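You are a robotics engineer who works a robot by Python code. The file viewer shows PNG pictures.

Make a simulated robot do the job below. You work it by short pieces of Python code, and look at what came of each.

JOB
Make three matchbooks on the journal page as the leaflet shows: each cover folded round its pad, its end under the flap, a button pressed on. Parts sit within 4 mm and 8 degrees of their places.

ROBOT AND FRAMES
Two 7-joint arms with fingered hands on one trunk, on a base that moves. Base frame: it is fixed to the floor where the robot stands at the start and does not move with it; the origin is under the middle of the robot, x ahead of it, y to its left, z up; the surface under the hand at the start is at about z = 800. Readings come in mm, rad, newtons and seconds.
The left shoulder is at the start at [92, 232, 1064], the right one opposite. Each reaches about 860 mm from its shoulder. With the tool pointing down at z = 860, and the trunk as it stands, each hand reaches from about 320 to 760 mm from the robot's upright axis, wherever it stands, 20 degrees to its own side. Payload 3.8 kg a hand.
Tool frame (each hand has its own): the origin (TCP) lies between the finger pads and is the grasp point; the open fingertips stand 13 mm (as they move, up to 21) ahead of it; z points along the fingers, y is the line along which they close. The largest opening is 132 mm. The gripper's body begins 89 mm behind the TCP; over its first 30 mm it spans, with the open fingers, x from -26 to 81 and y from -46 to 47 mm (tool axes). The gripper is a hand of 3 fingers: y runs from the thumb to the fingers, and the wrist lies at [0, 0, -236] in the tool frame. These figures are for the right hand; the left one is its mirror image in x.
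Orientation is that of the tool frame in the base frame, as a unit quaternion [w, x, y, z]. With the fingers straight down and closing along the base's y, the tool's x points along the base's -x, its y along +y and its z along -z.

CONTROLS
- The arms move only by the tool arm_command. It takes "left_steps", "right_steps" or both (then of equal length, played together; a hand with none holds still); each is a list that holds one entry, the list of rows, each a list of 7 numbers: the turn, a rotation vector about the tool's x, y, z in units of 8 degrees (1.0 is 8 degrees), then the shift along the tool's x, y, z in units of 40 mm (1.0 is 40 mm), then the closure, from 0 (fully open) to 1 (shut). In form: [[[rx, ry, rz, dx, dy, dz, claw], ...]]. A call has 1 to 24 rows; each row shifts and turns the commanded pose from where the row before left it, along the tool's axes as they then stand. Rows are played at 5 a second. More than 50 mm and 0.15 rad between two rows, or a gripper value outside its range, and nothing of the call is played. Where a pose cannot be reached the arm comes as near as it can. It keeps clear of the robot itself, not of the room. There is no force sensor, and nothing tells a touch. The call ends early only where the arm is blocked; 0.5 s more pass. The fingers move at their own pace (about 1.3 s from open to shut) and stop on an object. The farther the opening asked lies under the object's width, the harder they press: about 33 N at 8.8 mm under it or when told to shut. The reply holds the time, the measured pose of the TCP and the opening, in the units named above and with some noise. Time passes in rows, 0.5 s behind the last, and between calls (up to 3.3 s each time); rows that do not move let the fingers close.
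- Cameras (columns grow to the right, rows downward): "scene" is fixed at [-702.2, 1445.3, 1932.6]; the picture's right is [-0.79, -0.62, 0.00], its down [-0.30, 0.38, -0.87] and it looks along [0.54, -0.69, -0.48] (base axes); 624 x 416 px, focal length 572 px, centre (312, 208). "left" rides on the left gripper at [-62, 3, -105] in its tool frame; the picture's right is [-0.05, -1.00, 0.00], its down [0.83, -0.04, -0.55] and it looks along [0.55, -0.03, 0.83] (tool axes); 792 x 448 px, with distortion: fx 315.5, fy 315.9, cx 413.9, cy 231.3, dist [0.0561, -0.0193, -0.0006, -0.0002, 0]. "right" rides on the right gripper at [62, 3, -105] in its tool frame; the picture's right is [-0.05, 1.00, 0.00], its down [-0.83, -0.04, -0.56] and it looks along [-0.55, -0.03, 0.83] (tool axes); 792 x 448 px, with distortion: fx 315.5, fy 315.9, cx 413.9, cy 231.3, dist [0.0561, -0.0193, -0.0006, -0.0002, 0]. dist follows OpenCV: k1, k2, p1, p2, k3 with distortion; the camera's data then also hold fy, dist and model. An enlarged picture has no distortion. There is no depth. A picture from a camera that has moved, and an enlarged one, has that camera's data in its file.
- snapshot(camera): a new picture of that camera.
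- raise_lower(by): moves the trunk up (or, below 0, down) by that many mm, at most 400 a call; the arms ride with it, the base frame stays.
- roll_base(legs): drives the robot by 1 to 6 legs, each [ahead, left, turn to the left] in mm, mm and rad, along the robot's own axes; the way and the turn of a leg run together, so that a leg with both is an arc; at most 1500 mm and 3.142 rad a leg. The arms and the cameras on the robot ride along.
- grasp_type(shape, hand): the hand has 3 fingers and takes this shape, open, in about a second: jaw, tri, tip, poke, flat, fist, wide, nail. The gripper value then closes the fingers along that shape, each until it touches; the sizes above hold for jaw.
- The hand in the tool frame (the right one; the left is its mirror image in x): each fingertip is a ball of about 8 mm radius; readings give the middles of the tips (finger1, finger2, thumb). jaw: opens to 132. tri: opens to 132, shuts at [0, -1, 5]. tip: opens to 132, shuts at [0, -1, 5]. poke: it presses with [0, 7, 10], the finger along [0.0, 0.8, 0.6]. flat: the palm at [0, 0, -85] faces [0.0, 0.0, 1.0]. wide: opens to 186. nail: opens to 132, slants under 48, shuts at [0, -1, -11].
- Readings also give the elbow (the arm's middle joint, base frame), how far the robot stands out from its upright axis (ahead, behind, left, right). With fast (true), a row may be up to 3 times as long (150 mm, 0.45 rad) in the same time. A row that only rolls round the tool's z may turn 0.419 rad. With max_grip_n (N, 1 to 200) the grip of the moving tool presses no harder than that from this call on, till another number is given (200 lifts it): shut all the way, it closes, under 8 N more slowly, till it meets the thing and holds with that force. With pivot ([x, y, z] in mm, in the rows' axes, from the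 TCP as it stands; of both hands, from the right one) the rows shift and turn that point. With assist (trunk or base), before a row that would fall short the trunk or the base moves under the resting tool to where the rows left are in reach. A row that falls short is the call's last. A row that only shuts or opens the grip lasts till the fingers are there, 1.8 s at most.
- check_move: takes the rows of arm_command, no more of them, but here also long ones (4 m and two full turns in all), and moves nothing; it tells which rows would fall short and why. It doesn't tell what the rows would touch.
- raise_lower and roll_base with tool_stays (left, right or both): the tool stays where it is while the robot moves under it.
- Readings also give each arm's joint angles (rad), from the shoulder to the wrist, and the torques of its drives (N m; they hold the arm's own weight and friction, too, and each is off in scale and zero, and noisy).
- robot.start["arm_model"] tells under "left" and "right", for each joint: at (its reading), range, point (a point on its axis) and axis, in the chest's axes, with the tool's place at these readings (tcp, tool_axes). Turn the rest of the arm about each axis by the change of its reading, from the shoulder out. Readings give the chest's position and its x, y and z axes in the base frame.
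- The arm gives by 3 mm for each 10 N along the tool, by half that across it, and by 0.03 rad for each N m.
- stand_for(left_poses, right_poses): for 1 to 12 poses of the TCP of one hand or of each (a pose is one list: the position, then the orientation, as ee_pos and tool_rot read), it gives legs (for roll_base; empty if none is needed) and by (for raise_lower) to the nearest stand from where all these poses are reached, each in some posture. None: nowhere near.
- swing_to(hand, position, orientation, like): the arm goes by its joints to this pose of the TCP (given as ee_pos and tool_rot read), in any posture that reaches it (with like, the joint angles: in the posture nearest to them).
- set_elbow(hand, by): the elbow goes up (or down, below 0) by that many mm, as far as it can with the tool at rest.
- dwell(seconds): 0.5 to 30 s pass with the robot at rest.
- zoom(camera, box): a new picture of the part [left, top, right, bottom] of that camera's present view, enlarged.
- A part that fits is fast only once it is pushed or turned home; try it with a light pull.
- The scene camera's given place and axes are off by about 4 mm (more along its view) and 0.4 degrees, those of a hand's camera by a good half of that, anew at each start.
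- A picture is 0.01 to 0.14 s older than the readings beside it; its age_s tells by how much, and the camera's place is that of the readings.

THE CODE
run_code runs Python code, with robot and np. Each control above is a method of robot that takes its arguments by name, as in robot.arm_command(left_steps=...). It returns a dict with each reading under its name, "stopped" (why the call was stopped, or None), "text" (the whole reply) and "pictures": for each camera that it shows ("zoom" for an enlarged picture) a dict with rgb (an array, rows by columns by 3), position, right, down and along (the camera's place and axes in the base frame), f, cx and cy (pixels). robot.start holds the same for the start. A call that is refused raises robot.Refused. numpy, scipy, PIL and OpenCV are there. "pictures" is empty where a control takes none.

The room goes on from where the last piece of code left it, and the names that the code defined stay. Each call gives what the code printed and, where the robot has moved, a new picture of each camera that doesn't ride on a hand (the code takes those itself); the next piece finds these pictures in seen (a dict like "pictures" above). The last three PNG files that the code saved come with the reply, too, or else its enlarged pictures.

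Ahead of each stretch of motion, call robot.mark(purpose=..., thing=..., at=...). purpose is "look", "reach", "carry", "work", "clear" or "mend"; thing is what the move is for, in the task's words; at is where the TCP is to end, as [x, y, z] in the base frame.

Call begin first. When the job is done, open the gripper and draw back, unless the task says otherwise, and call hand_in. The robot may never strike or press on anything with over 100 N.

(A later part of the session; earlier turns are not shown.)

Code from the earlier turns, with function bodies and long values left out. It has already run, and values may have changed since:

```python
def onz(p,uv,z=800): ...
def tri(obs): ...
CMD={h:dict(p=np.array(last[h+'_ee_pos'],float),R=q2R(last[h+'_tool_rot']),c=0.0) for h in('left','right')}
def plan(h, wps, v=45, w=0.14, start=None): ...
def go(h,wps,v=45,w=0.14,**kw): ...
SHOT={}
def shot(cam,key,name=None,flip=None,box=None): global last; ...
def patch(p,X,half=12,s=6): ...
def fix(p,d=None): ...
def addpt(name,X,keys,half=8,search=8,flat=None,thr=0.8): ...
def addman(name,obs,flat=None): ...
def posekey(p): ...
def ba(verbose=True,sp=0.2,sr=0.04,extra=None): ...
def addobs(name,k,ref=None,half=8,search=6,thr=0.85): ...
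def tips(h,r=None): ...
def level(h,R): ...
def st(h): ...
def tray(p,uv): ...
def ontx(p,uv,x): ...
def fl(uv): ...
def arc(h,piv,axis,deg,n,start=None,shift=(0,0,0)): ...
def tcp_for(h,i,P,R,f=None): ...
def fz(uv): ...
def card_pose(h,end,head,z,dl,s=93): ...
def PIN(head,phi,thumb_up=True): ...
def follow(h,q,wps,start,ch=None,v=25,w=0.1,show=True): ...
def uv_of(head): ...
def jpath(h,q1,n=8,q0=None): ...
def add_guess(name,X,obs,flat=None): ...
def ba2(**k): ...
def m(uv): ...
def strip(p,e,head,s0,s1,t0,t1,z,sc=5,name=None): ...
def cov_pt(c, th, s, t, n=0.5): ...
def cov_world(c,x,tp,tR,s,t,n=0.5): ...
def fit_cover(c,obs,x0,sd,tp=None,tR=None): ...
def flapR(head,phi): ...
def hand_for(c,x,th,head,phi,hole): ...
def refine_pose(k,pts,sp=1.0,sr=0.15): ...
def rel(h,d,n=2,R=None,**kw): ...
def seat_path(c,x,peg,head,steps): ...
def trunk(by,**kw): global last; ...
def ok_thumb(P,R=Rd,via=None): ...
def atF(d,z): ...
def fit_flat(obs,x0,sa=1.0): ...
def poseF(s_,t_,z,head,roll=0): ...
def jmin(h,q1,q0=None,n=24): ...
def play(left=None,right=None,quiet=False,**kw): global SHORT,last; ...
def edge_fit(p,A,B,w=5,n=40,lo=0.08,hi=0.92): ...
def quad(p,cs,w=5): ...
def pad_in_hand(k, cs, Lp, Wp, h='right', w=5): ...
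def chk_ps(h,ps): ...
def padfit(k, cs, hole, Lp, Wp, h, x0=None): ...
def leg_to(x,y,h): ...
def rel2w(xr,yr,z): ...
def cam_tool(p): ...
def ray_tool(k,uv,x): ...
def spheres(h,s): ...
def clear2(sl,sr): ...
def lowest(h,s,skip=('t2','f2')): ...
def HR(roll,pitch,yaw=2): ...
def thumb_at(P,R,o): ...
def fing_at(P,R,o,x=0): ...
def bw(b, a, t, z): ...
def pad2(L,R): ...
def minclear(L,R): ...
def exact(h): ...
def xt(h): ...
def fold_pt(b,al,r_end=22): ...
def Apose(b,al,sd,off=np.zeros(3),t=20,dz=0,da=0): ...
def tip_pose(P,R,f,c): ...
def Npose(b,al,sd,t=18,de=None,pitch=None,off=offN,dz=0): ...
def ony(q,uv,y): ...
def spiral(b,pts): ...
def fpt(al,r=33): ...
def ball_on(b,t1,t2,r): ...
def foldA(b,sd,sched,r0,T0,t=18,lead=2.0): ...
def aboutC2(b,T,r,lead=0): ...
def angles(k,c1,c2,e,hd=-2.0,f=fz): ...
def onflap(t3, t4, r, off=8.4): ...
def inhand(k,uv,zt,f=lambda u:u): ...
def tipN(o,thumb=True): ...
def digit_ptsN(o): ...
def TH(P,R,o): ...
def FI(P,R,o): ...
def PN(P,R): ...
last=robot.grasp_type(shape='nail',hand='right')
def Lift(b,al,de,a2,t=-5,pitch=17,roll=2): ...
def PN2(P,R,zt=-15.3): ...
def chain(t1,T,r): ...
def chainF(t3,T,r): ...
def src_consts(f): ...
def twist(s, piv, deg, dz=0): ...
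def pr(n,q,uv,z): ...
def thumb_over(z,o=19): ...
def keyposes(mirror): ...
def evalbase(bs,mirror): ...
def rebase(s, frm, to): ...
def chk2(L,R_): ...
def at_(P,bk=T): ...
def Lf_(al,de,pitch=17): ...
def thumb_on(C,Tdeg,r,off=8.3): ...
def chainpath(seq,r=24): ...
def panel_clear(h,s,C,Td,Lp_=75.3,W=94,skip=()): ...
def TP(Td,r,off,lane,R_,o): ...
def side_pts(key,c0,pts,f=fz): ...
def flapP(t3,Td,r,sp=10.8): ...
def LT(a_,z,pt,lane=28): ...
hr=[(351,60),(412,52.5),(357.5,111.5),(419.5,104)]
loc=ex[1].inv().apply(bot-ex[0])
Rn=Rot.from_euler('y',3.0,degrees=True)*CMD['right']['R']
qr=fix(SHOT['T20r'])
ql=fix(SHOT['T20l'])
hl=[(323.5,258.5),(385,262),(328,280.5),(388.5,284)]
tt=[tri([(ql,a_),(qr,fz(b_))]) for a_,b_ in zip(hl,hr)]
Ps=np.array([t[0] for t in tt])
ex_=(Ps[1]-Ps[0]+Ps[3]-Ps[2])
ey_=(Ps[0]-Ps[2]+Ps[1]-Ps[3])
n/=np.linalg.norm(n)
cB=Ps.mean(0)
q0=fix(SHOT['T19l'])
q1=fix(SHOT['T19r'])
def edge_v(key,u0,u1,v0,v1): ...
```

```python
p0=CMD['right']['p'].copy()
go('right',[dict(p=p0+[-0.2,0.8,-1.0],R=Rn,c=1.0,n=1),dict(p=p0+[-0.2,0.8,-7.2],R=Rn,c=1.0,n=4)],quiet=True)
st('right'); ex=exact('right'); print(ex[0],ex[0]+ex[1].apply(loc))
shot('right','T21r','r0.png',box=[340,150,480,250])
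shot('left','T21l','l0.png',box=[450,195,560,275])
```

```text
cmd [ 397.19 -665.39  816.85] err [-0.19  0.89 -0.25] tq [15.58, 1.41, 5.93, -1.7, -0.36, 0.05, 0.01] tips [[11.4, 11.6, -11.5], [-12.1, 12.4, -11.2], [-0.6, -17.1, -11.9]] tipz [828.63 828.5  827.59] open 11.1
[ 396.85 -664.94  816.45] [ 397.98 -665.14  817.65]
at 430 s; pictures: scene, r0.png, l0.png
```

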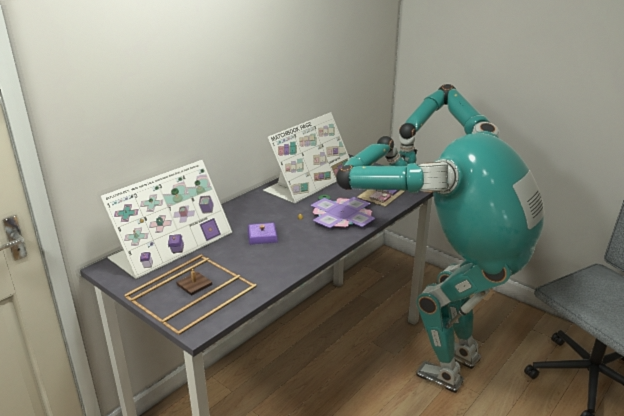

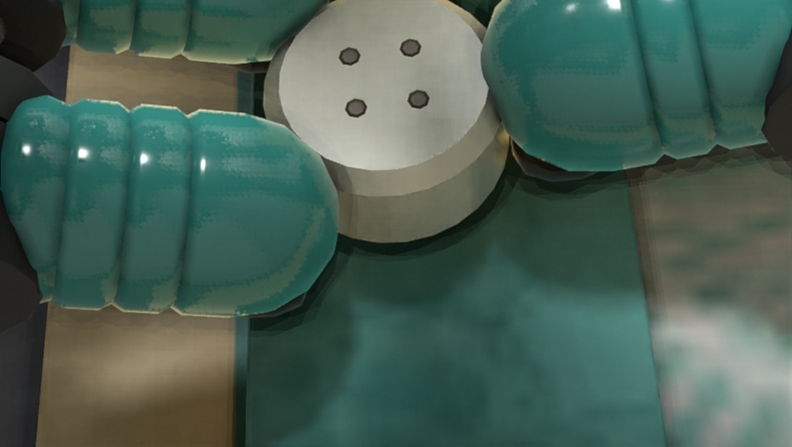

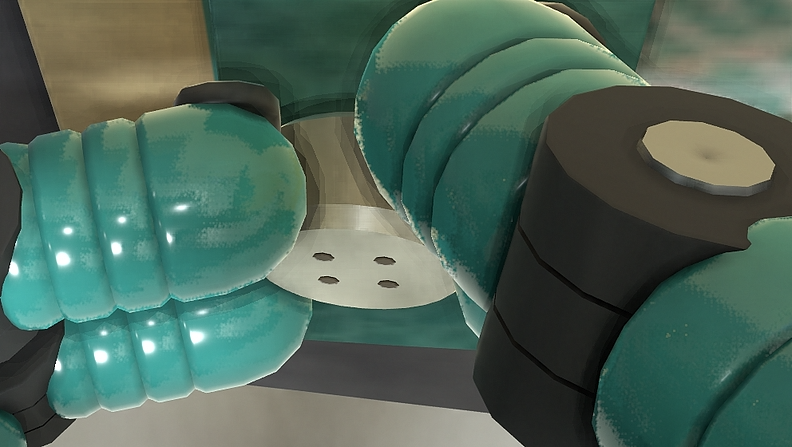

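```python
qr=fix(SHOT['T21r']); ql=fix(SHOT['T21l'])
hl=[(323.5,256.5),(384,261),(328,280),(388,284)]; hr=[(349.5,56.5),(410.5,47.5),(356,108),(418.5,99)]
Ps=np.array([tri([(ql,a_),(qr,fz(b_))])[0] for a_,b_ in zip(hl,hr)])
ex_=(Ps[1]-Ps[0]+Ps[3]-Ps[2]); ey_=(Ps[0]-Ps[2]+Ps[1]-Ps[3]); n=np.cross(ex_,ey_); n/=np.linalg.norm(n); c=Ps.mean(0); print('centre',c,'tilt',np.degrees(np.arcsin(n[:2])))
p0=CMD['right']['p'].copy()
def thumb_over(z,o=19): return TH(np.array([c[0]+1.0,c[1]-0.4,z]),Rn,o)
w1=thumb_over(c[2]+9.3+4.5); w2=thumb_over(c[2]+9.3-1); w3=thumb_over(c[2]+9.3-9.5)
up=dict(p=p0+[0,0,16],R=Rn,c=1-19/132)
print(clear2(CMD['left'],up),clear2(CMD['left'],w1),clear2(CMD['left'],w3))
robot.mark(purpose='work',thing='button on the teal matchbook: press it home',at=[float(x) for x in w3['p']+[0,0,9]])
go('right',[dict(p=p0,R=Rn,c=1-19/132,n=2)],quiet=True,max_grip_n=200)
st('right')
go('right',[dict(p=p0+[0,0,2],R=Rn,c=1-19/132,n=1),dict(up,n=2),dict(w1,n=2)],quiet=True)
st('right'); print(xt('right'))
shot('right','T22r','r0.png',box=[340,150,520,280])
shot('left','T22l','l0.png',box=[440,190,570,285])
```

```text
centre [ 397.44 -666.3   829.72] tilt [-1.69 -0.81]
(5.4, 'box', 'box') (8.6, 'box', 'box') (8.9, 'box', 'box')
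cmd [ 397.19 -665.39  816.85] err [ 0.11 -0.61 -0.75] tq [16.57, 1.43, 6.31, -1.09, 0.04, 0.01, 0.04] tips [[12.2, 17.2, -10.2], [-12.0, 16.5, -10.6], [-0.5, -18.9, -12.3]] tipz [827.12 827.61 827.4 ] open 18.4
cmd [ 378.68 -667.43  833.04] err [-1.08  1.13 -0.94] tq [15.97, 1.63, 6.23, -1.4, 0.09, 0.0, -0.02] tips [[12.2, 17.2, -10.2], [-12.0, 16.5, -10.6], [-0.5, -18.9, -12.3]] tipz [843.12 843.61 843.4 ] open 18.5
[[ 362.24 -681.35  843.61]
 [ 362.01 -657.14  844.14]
 [ 397.88 -667.24  843.92]]
at 433 s; pictures: scene, r0.png, l0.png
```

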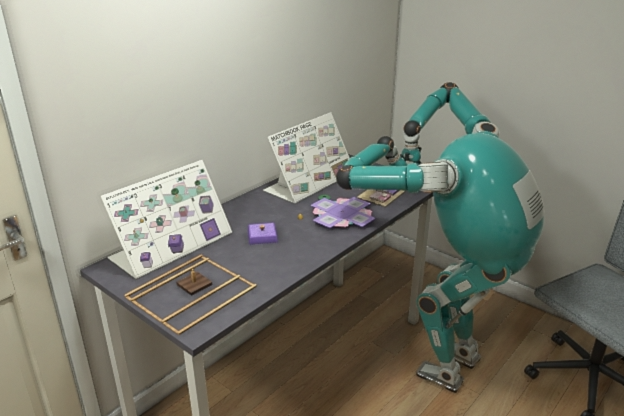

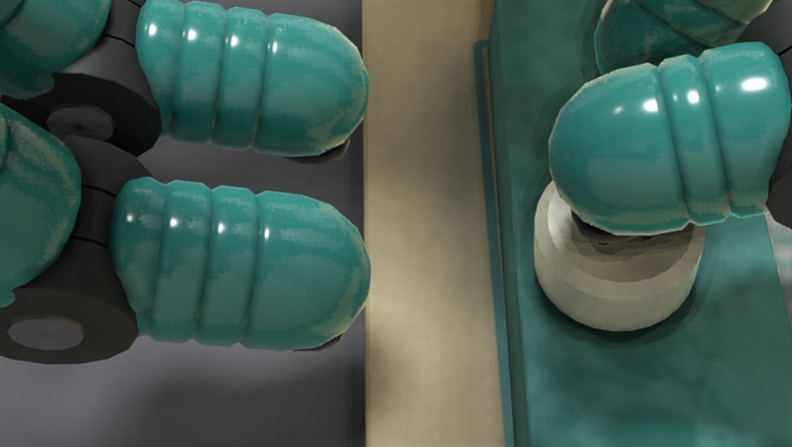

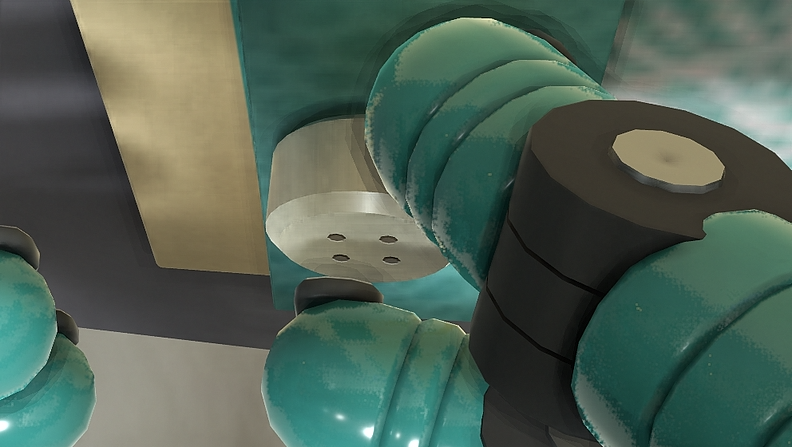

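```python
ql=fix(SHOT['T22l'])
bt=ony(ql,(364.5,248.5),-666.3); nl=ony(ql,(339,290),-663.0); print(bt,nl)
dx=float(np.clip(bt[0]-nl[0],-3,3)); print(dx)
w2['p']=w2['p']+[dx,0.8,0]; w3['p']=w3['p']+[dx-0.5,0.8,-1]
go('right',[dict(w2,n=2),dict(w3,n=5),dict(w3,n=1)],quiet=True)
st('right'); print(xt('right'))
shot('right','T23r','r0.png',box=[340,150,520,280])
shot('left','T23l','l0.png',box=[440,190,570,285])
```

```text
[ 397.34 -666.3   829.07] [ 395.24 -663.    835.27]
2.0922423871717797
cmd [ 380.28 -666.63  818.04] err [3.22 0.33 5.96] tq [8.34, -0.01, 0.77, 0.58, 0.86, -0.03, 0.09] tips [[12.2, 17.2, -10.2], [-12.0, 16.5, -10.6], [-0.4, -17.1, -14.3]] tipz [834.71 835.31 837.67] open 19.7
[[ 366.94 -679.11  834.7 ]
 [ 366.69 -654.9   835.32]
 [ 400.84 -665.17  837.64]]
at 435 s; pictures: scene, r0.png, l0.png
```

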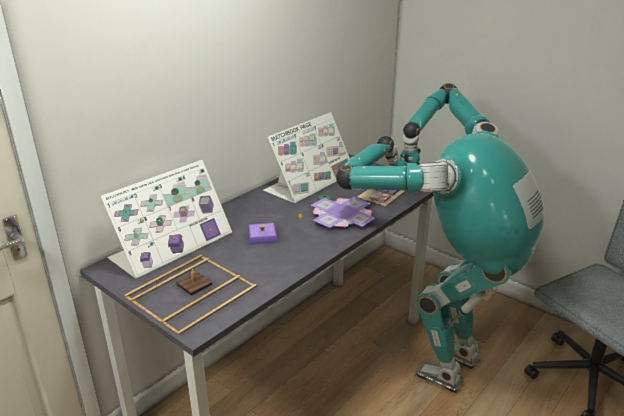

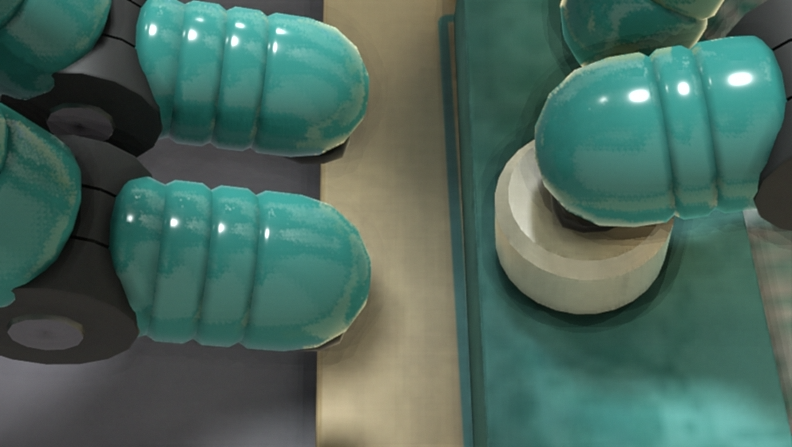

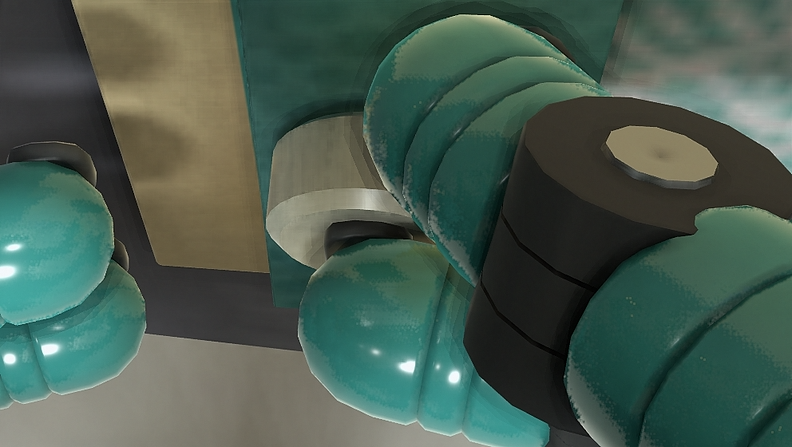

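```python
robot.mark(purpose='work',thing='button on the teal matchbook: light pull',at=[397.5,-666.,820.])
pc=np.array([398.0,-666.0,0])
w1b=dict(w1); w1b['p']=w1['p']+[dx,0.8,0]
rw=[dict(w1b,n=3),dict(p=pc+[0,0,833],R=Rn,c=1-23/132,n=2),dict(p=pc+[0,0,816.8],R=Rn,c=1-23/132,n=3)]
Rp_=plan('right',rw); print(minclear([CMD['left']],Rp_))
play(right=Rp_,quiet=True)
st('right')
go('right',[dict(p=CMD['right']['p'],R=Rn,c=1.0,n=1)],quiet=True,max_grip_n=6)
st('right'); z0=exact('right')[0]
shot('left','T24l','l0.png',box=[440,190,570,285])
go('right',[dict(p=CMD['right']['p']+[0,0,3.9],R=Rn,c=1.0,n=3)],quiet=True)
st('right'); print(exact('right')[0]-z0)
shot('left','T25l','l1.png',box=[440,190,570,285])
```

```text
(5.7, 'box', 'box')
cmd [ 398.  -666.   816.8] err [-0.6  1.3  0.2] tq [15.94, 1.14, 6.18, -0.91, -0.04, -0.11, 0.09] tips [[11.4, 19.1, -9.7], [-11.8, 18.2, -10.8], [0.5, -20.8, -12.0]] tipz [827.62 828.8  827.89] open 22.8
cmd [ 398.  -666.   816.8] err [-0.8  1.4 -0.2] tq [16.59, 1.55, 6.2, -1.89, -0.36, 0.12, -0.01] tips [[12.4, 12.9, -11.2], [-12.0, 12.9, -10.8], [-0.7, -16.1, -12.5]] tipz [828.39 828.12 828.25] open 11.6
cmd [ 398.  -666.   820.7] err [-0.1  0.6 -0.5] tq [18.28, 2.73, 7.68, -2.09, -0.41, 0.18, -0.01] tips [[12.4, 12.9, -11.2], [-12.4, 12.7, -11.0], [-0.7, -16.1, -12.5]] tipz [831.99 831.91 831.85] open 11.2
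[-0.25  0.75  2.44]
at 439 s; pictures: scene, l0.png, l1.png
```

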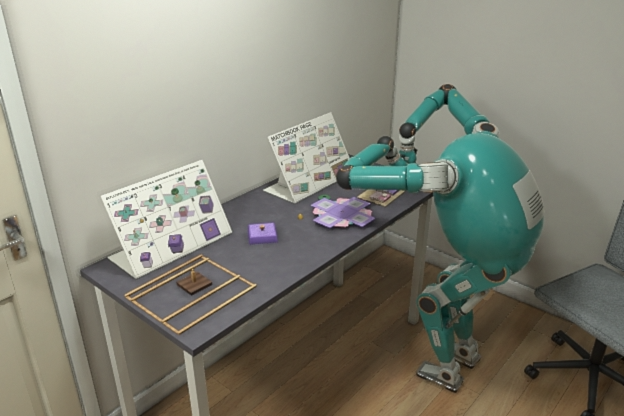

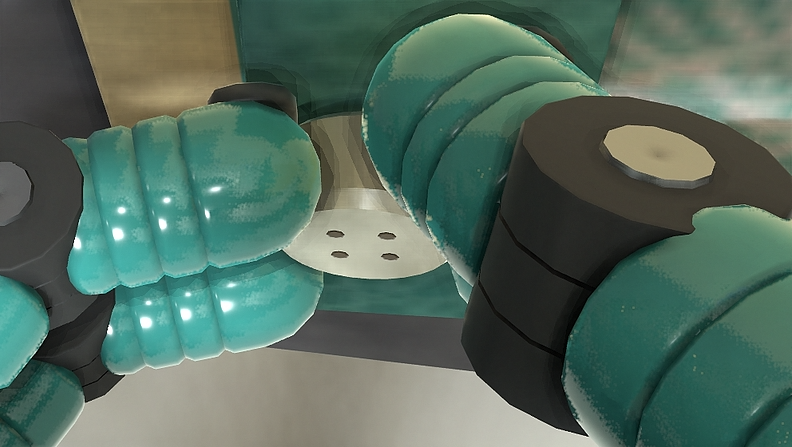

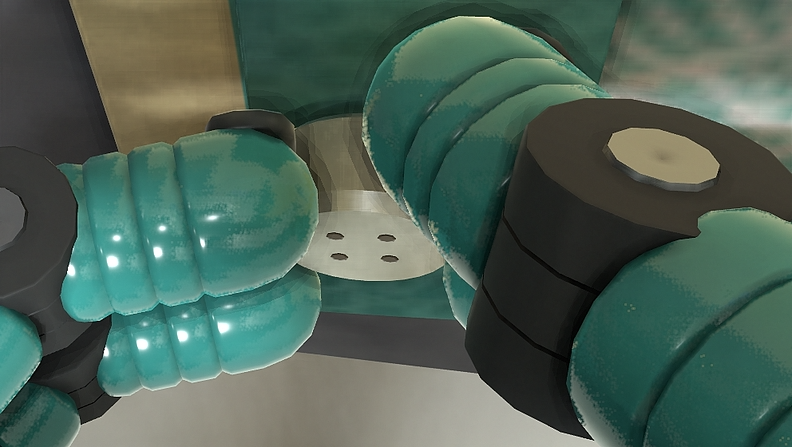

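```python
pR=CMD['right']['p'].copy(); pL=CMD['left']['p'].copy()
rw=[dict(p=pR,R=Rn,c=1-24/132,n=2),dict(p=pR+[0,-1,20],R=Rn,c=1-32/132,n=2),dict(p=np.array([404,-700,885.]),R=HR(6,2,2),c=1-60/132,n=3),dict(p=np.array([415,-770,925.]),R=HR(12,0,2),c=0.0,n=4),dict(p=np.array([415,-770,925.]),R=HR(12,0,2),c=0.0,n=2)]
lw=[dict(CMD['left'],n=3),dict(p=pL+[0,5,22],R=CMD['left']['R'],c=CMD['left']['c'],n=2),dict(p=np.array([380,-580,900.]),R=HR(-22,6,-8),c=1-100/132,n=3),dict(p=np.array([410,-500,935.]),R=HR(-8,0,0),c=0.0,n=4),dict(p=np.array([410,-500,935.]),R=HR(-8,0,0),c=0.0,n=1)]
Lp=plan('left',lw); Rp_=plan('right',rw); mc=minclear(Lp,Rp_); print(len(Lp),len(Rp_),mc)
print([round(lowest('left',s,skip=())[0]) for s in Lp]); print([round(lowest('right',s,skip=())[0]) for s in Rp_])
t=chk2(Lp,Rp_); print(t)
if 'every row' in t and mc[0]>2:
    robot.mark(purpose='clear',thing='teal matchbook',at=[415.,-770.,925.])
    play(left=Lp,right=Rp_,max_grip_n=200)
    shot('right','E1r','r0.png'); shot('left','E1l','l0.png'); shot('scene','E1s','s0.png',box=[300,130,440,240])
```

```text
13 13 (6.1, 'box', 'box')
[813, 813, 813, 824, 835, 851, 866, 882, 892, 902, 912, 920, 920]
[823, 823, 833, 843, 858, 868, 875, 882, 891, 900, 910, 910, 910]
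every row is in reach
left p [ 409.7 -501.   934.4] err [-0.3 -1.  -0.6] rot err [-0.03  0.25  0.06] open 132.2 q [2.06, 1.0, -1.06, 2.11, -1.3, 1.6, 1.61] elbow [396.4, -172.4, 1111.5]
right p [ 412.8 -769.2  924.3] err [-2.2  0.8 -0.7] rot err [0.26 0.03 0.12] open 132.2 q [2.35, 1.69, -1.61, 2.25, -1.11, 1.33, 0.98] elbow [236.7, -1063.5, 1161.4]
t 443.0 stopped None base [13.9, -550.6, 0.005] chest [63.1, -549.4, 1049.4]
at 443 s; pictures: scene, r0.png, l0.png, s0.png
```

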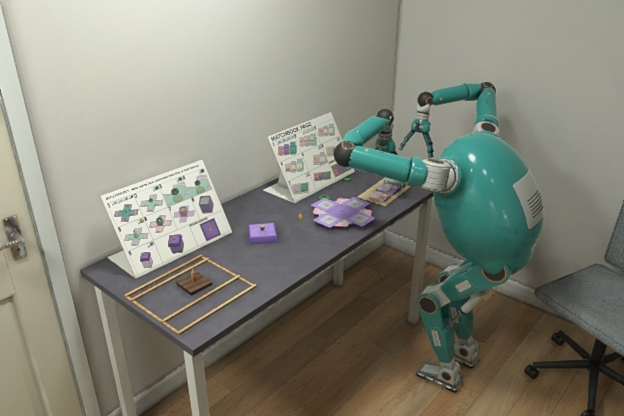

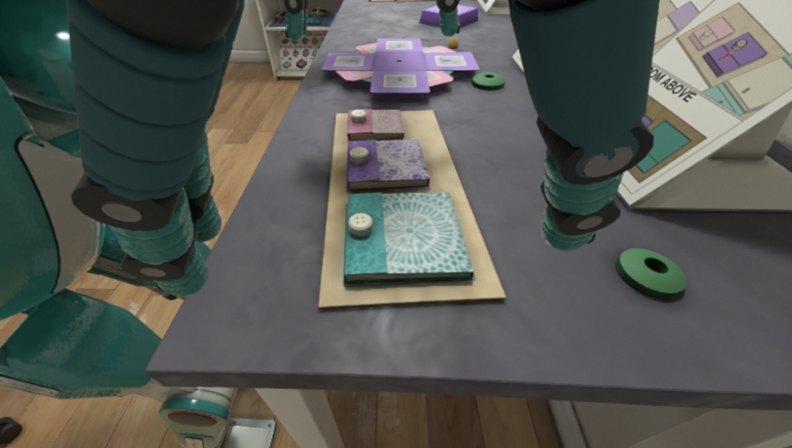

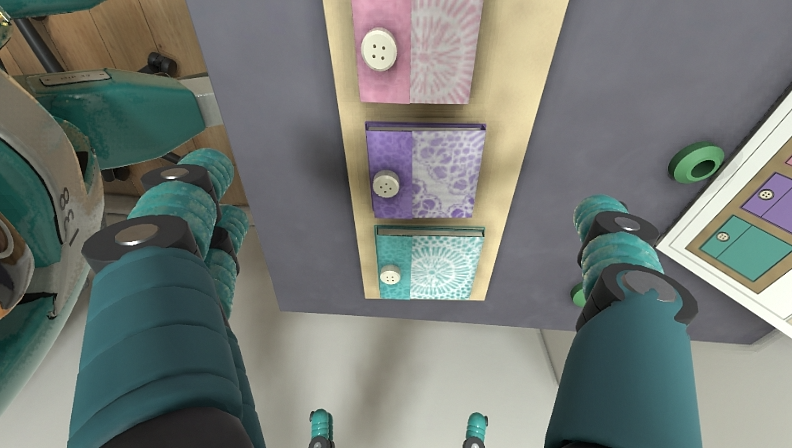

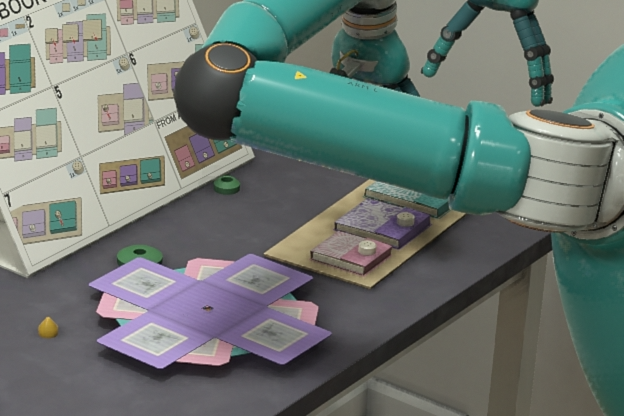

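```python
shot('right','E2r','r0.png',box=[792-510,448-310,792-310,448-185])
shot('right','E3r','r1.png',box=[792-460,448-200,792-320,448-100])
shot('left','E2l','l0.png',box=[300,0,580,310])
```

```text
at 443 s; pictures: r0.png, r1.png, l0.png
```

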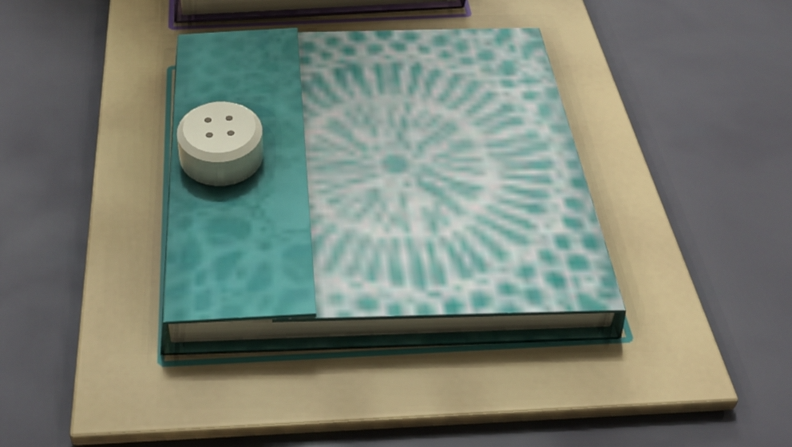

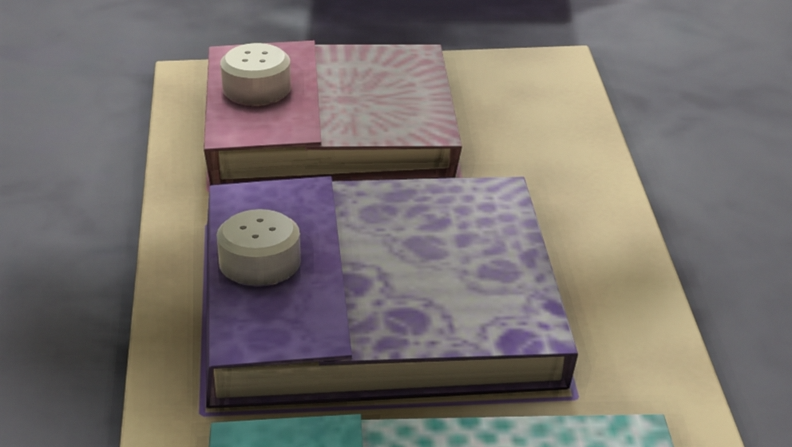

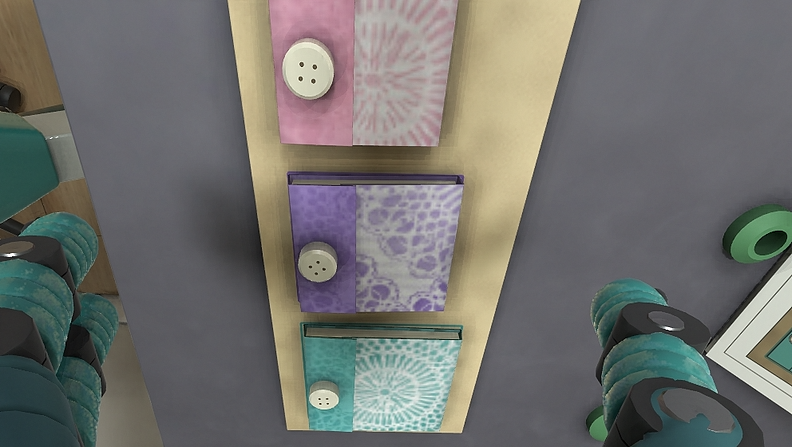

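```python
q2=fix(SHOT['E2r']); q3=fix(SHOT['E3r'])
def head(q,a_,b_,z):
    A_=onz(q,fz(a_),z); B_=onz(q,fz(b_),z); d=B_-A_; return round(float(np.degrees(np.arctan2(d[1],d[0]))),1),A_.round(1),B_.round(1)
print('page right edge',head(q2,(71,437),(737,401),806.7))
print('page left edge',head(q3,(156,61),(588,45),806.7))
print('teal base',head(q2,(165,355),(622,338),807.2)); print('teal outline',head(q2,(160,363),(630,340),806.8))
print('purple base',head(q3,(208,406),(570,388),807.2)); print('purple outline',head(q3,(201,413),(577,398),806.8))
print('pink top',head(q3,(205,149),(461,146),817))
print(last['left_opening'],last['right_opening'])
```

```text
page right edge (2.1, array([ 367. , -732.4,  806.7]), array([ 504.7, -727.2,  806.7]))
page left edge (1.8, array([ 354.7, -423.6,  806.7]), array([ 493.4, -419.1,  806.7]))
teal base (1.1, array([ 385.1, -713.3,  807.2]), array([ 484.4, -711.4,  807.2]))
teal outline (1.9, array([ 384.1, -715.1,  806.8]), array([ 486.1, -711.7,  806.8]))
purple base (2.5, array([ 381.1, -599.2,  807.2]), array([ 465. , -595.5,  807.2]))
purple outline (1.6, array([ 379.5, -601.2,  806.8]), array([ 466.2, -598.7,  806.8]))
pink top (-1.2, array([ 375.5, -498.9,  817. ]), array([ 446.2, -500.3,  817. ]))
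132.2 132.2
at 443 s; pictures: none, as the robot has not moved
```

```python
ql=fix(SHOT['E2l'])
def headl(q,a_,b_,z):
    A_=onz(q,a_,z); B_=onz(q,b_,z); d=B_-A_; return round(float(np.degrees(np.arctan2(d[1],d[0]))),1),A_.round(1),B_.round(1)
print('pink right top',headl(ql,(281,143),(438,146),817))
print('purple right top',headl(ql,(299,311),(444,311),817))
print('page right',headl(ql,(287,430),(463,432),806.7))
print('page near edge',headl(ql,(287,430),(228,0),806.7))
print('pink flap edge',headl(ql,(352,145),(355,0),817.5))
print('purple flap edge',headl(ql,(355,311),(356,185),817.5))
for n,uv in [('pink btn',(308,73)),('purple btn',(317,266)),('teal btn',(323,399))]: print(n,onz(ql,uv,828.5).round(1))
```

```text
pink right top (2.3, array([ 377.2, -501.7,  817. ]), array([ 448.5, -498.8,  817. ]))
purple right top (3.6, array([ 382.6, -600. ,  817. ]), array([ 468.6, -594.6,  817. ]))
page right (2.8, array([ 368.2, -732.7,  806.7]), array([ 509.1, -725.8,  806.7]))
page near edge (92.2, array([ 368.2, -732.7,  806.7]), array([ 357.6, -450.7,  806.7]))
pink flap edge (91.6, array([ 409.4, -500.5,  817.5]), array([ 407.9, -446.6,  817.5]))
purple flap edge (92.6, array([ 415.8, -597.5,  817.5]), array([ 412.2, -519.3,  817.5]))
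pink btn [ 390.9 -469.8  828.5]
purple btn [ 394.2 -559.6  828.5]
teal btn [ 398.  -666.2  828.5]
at 443 s; pictures: none, as the robot has not moved
```

Request:
hand_in()

```text
Handed in.
```

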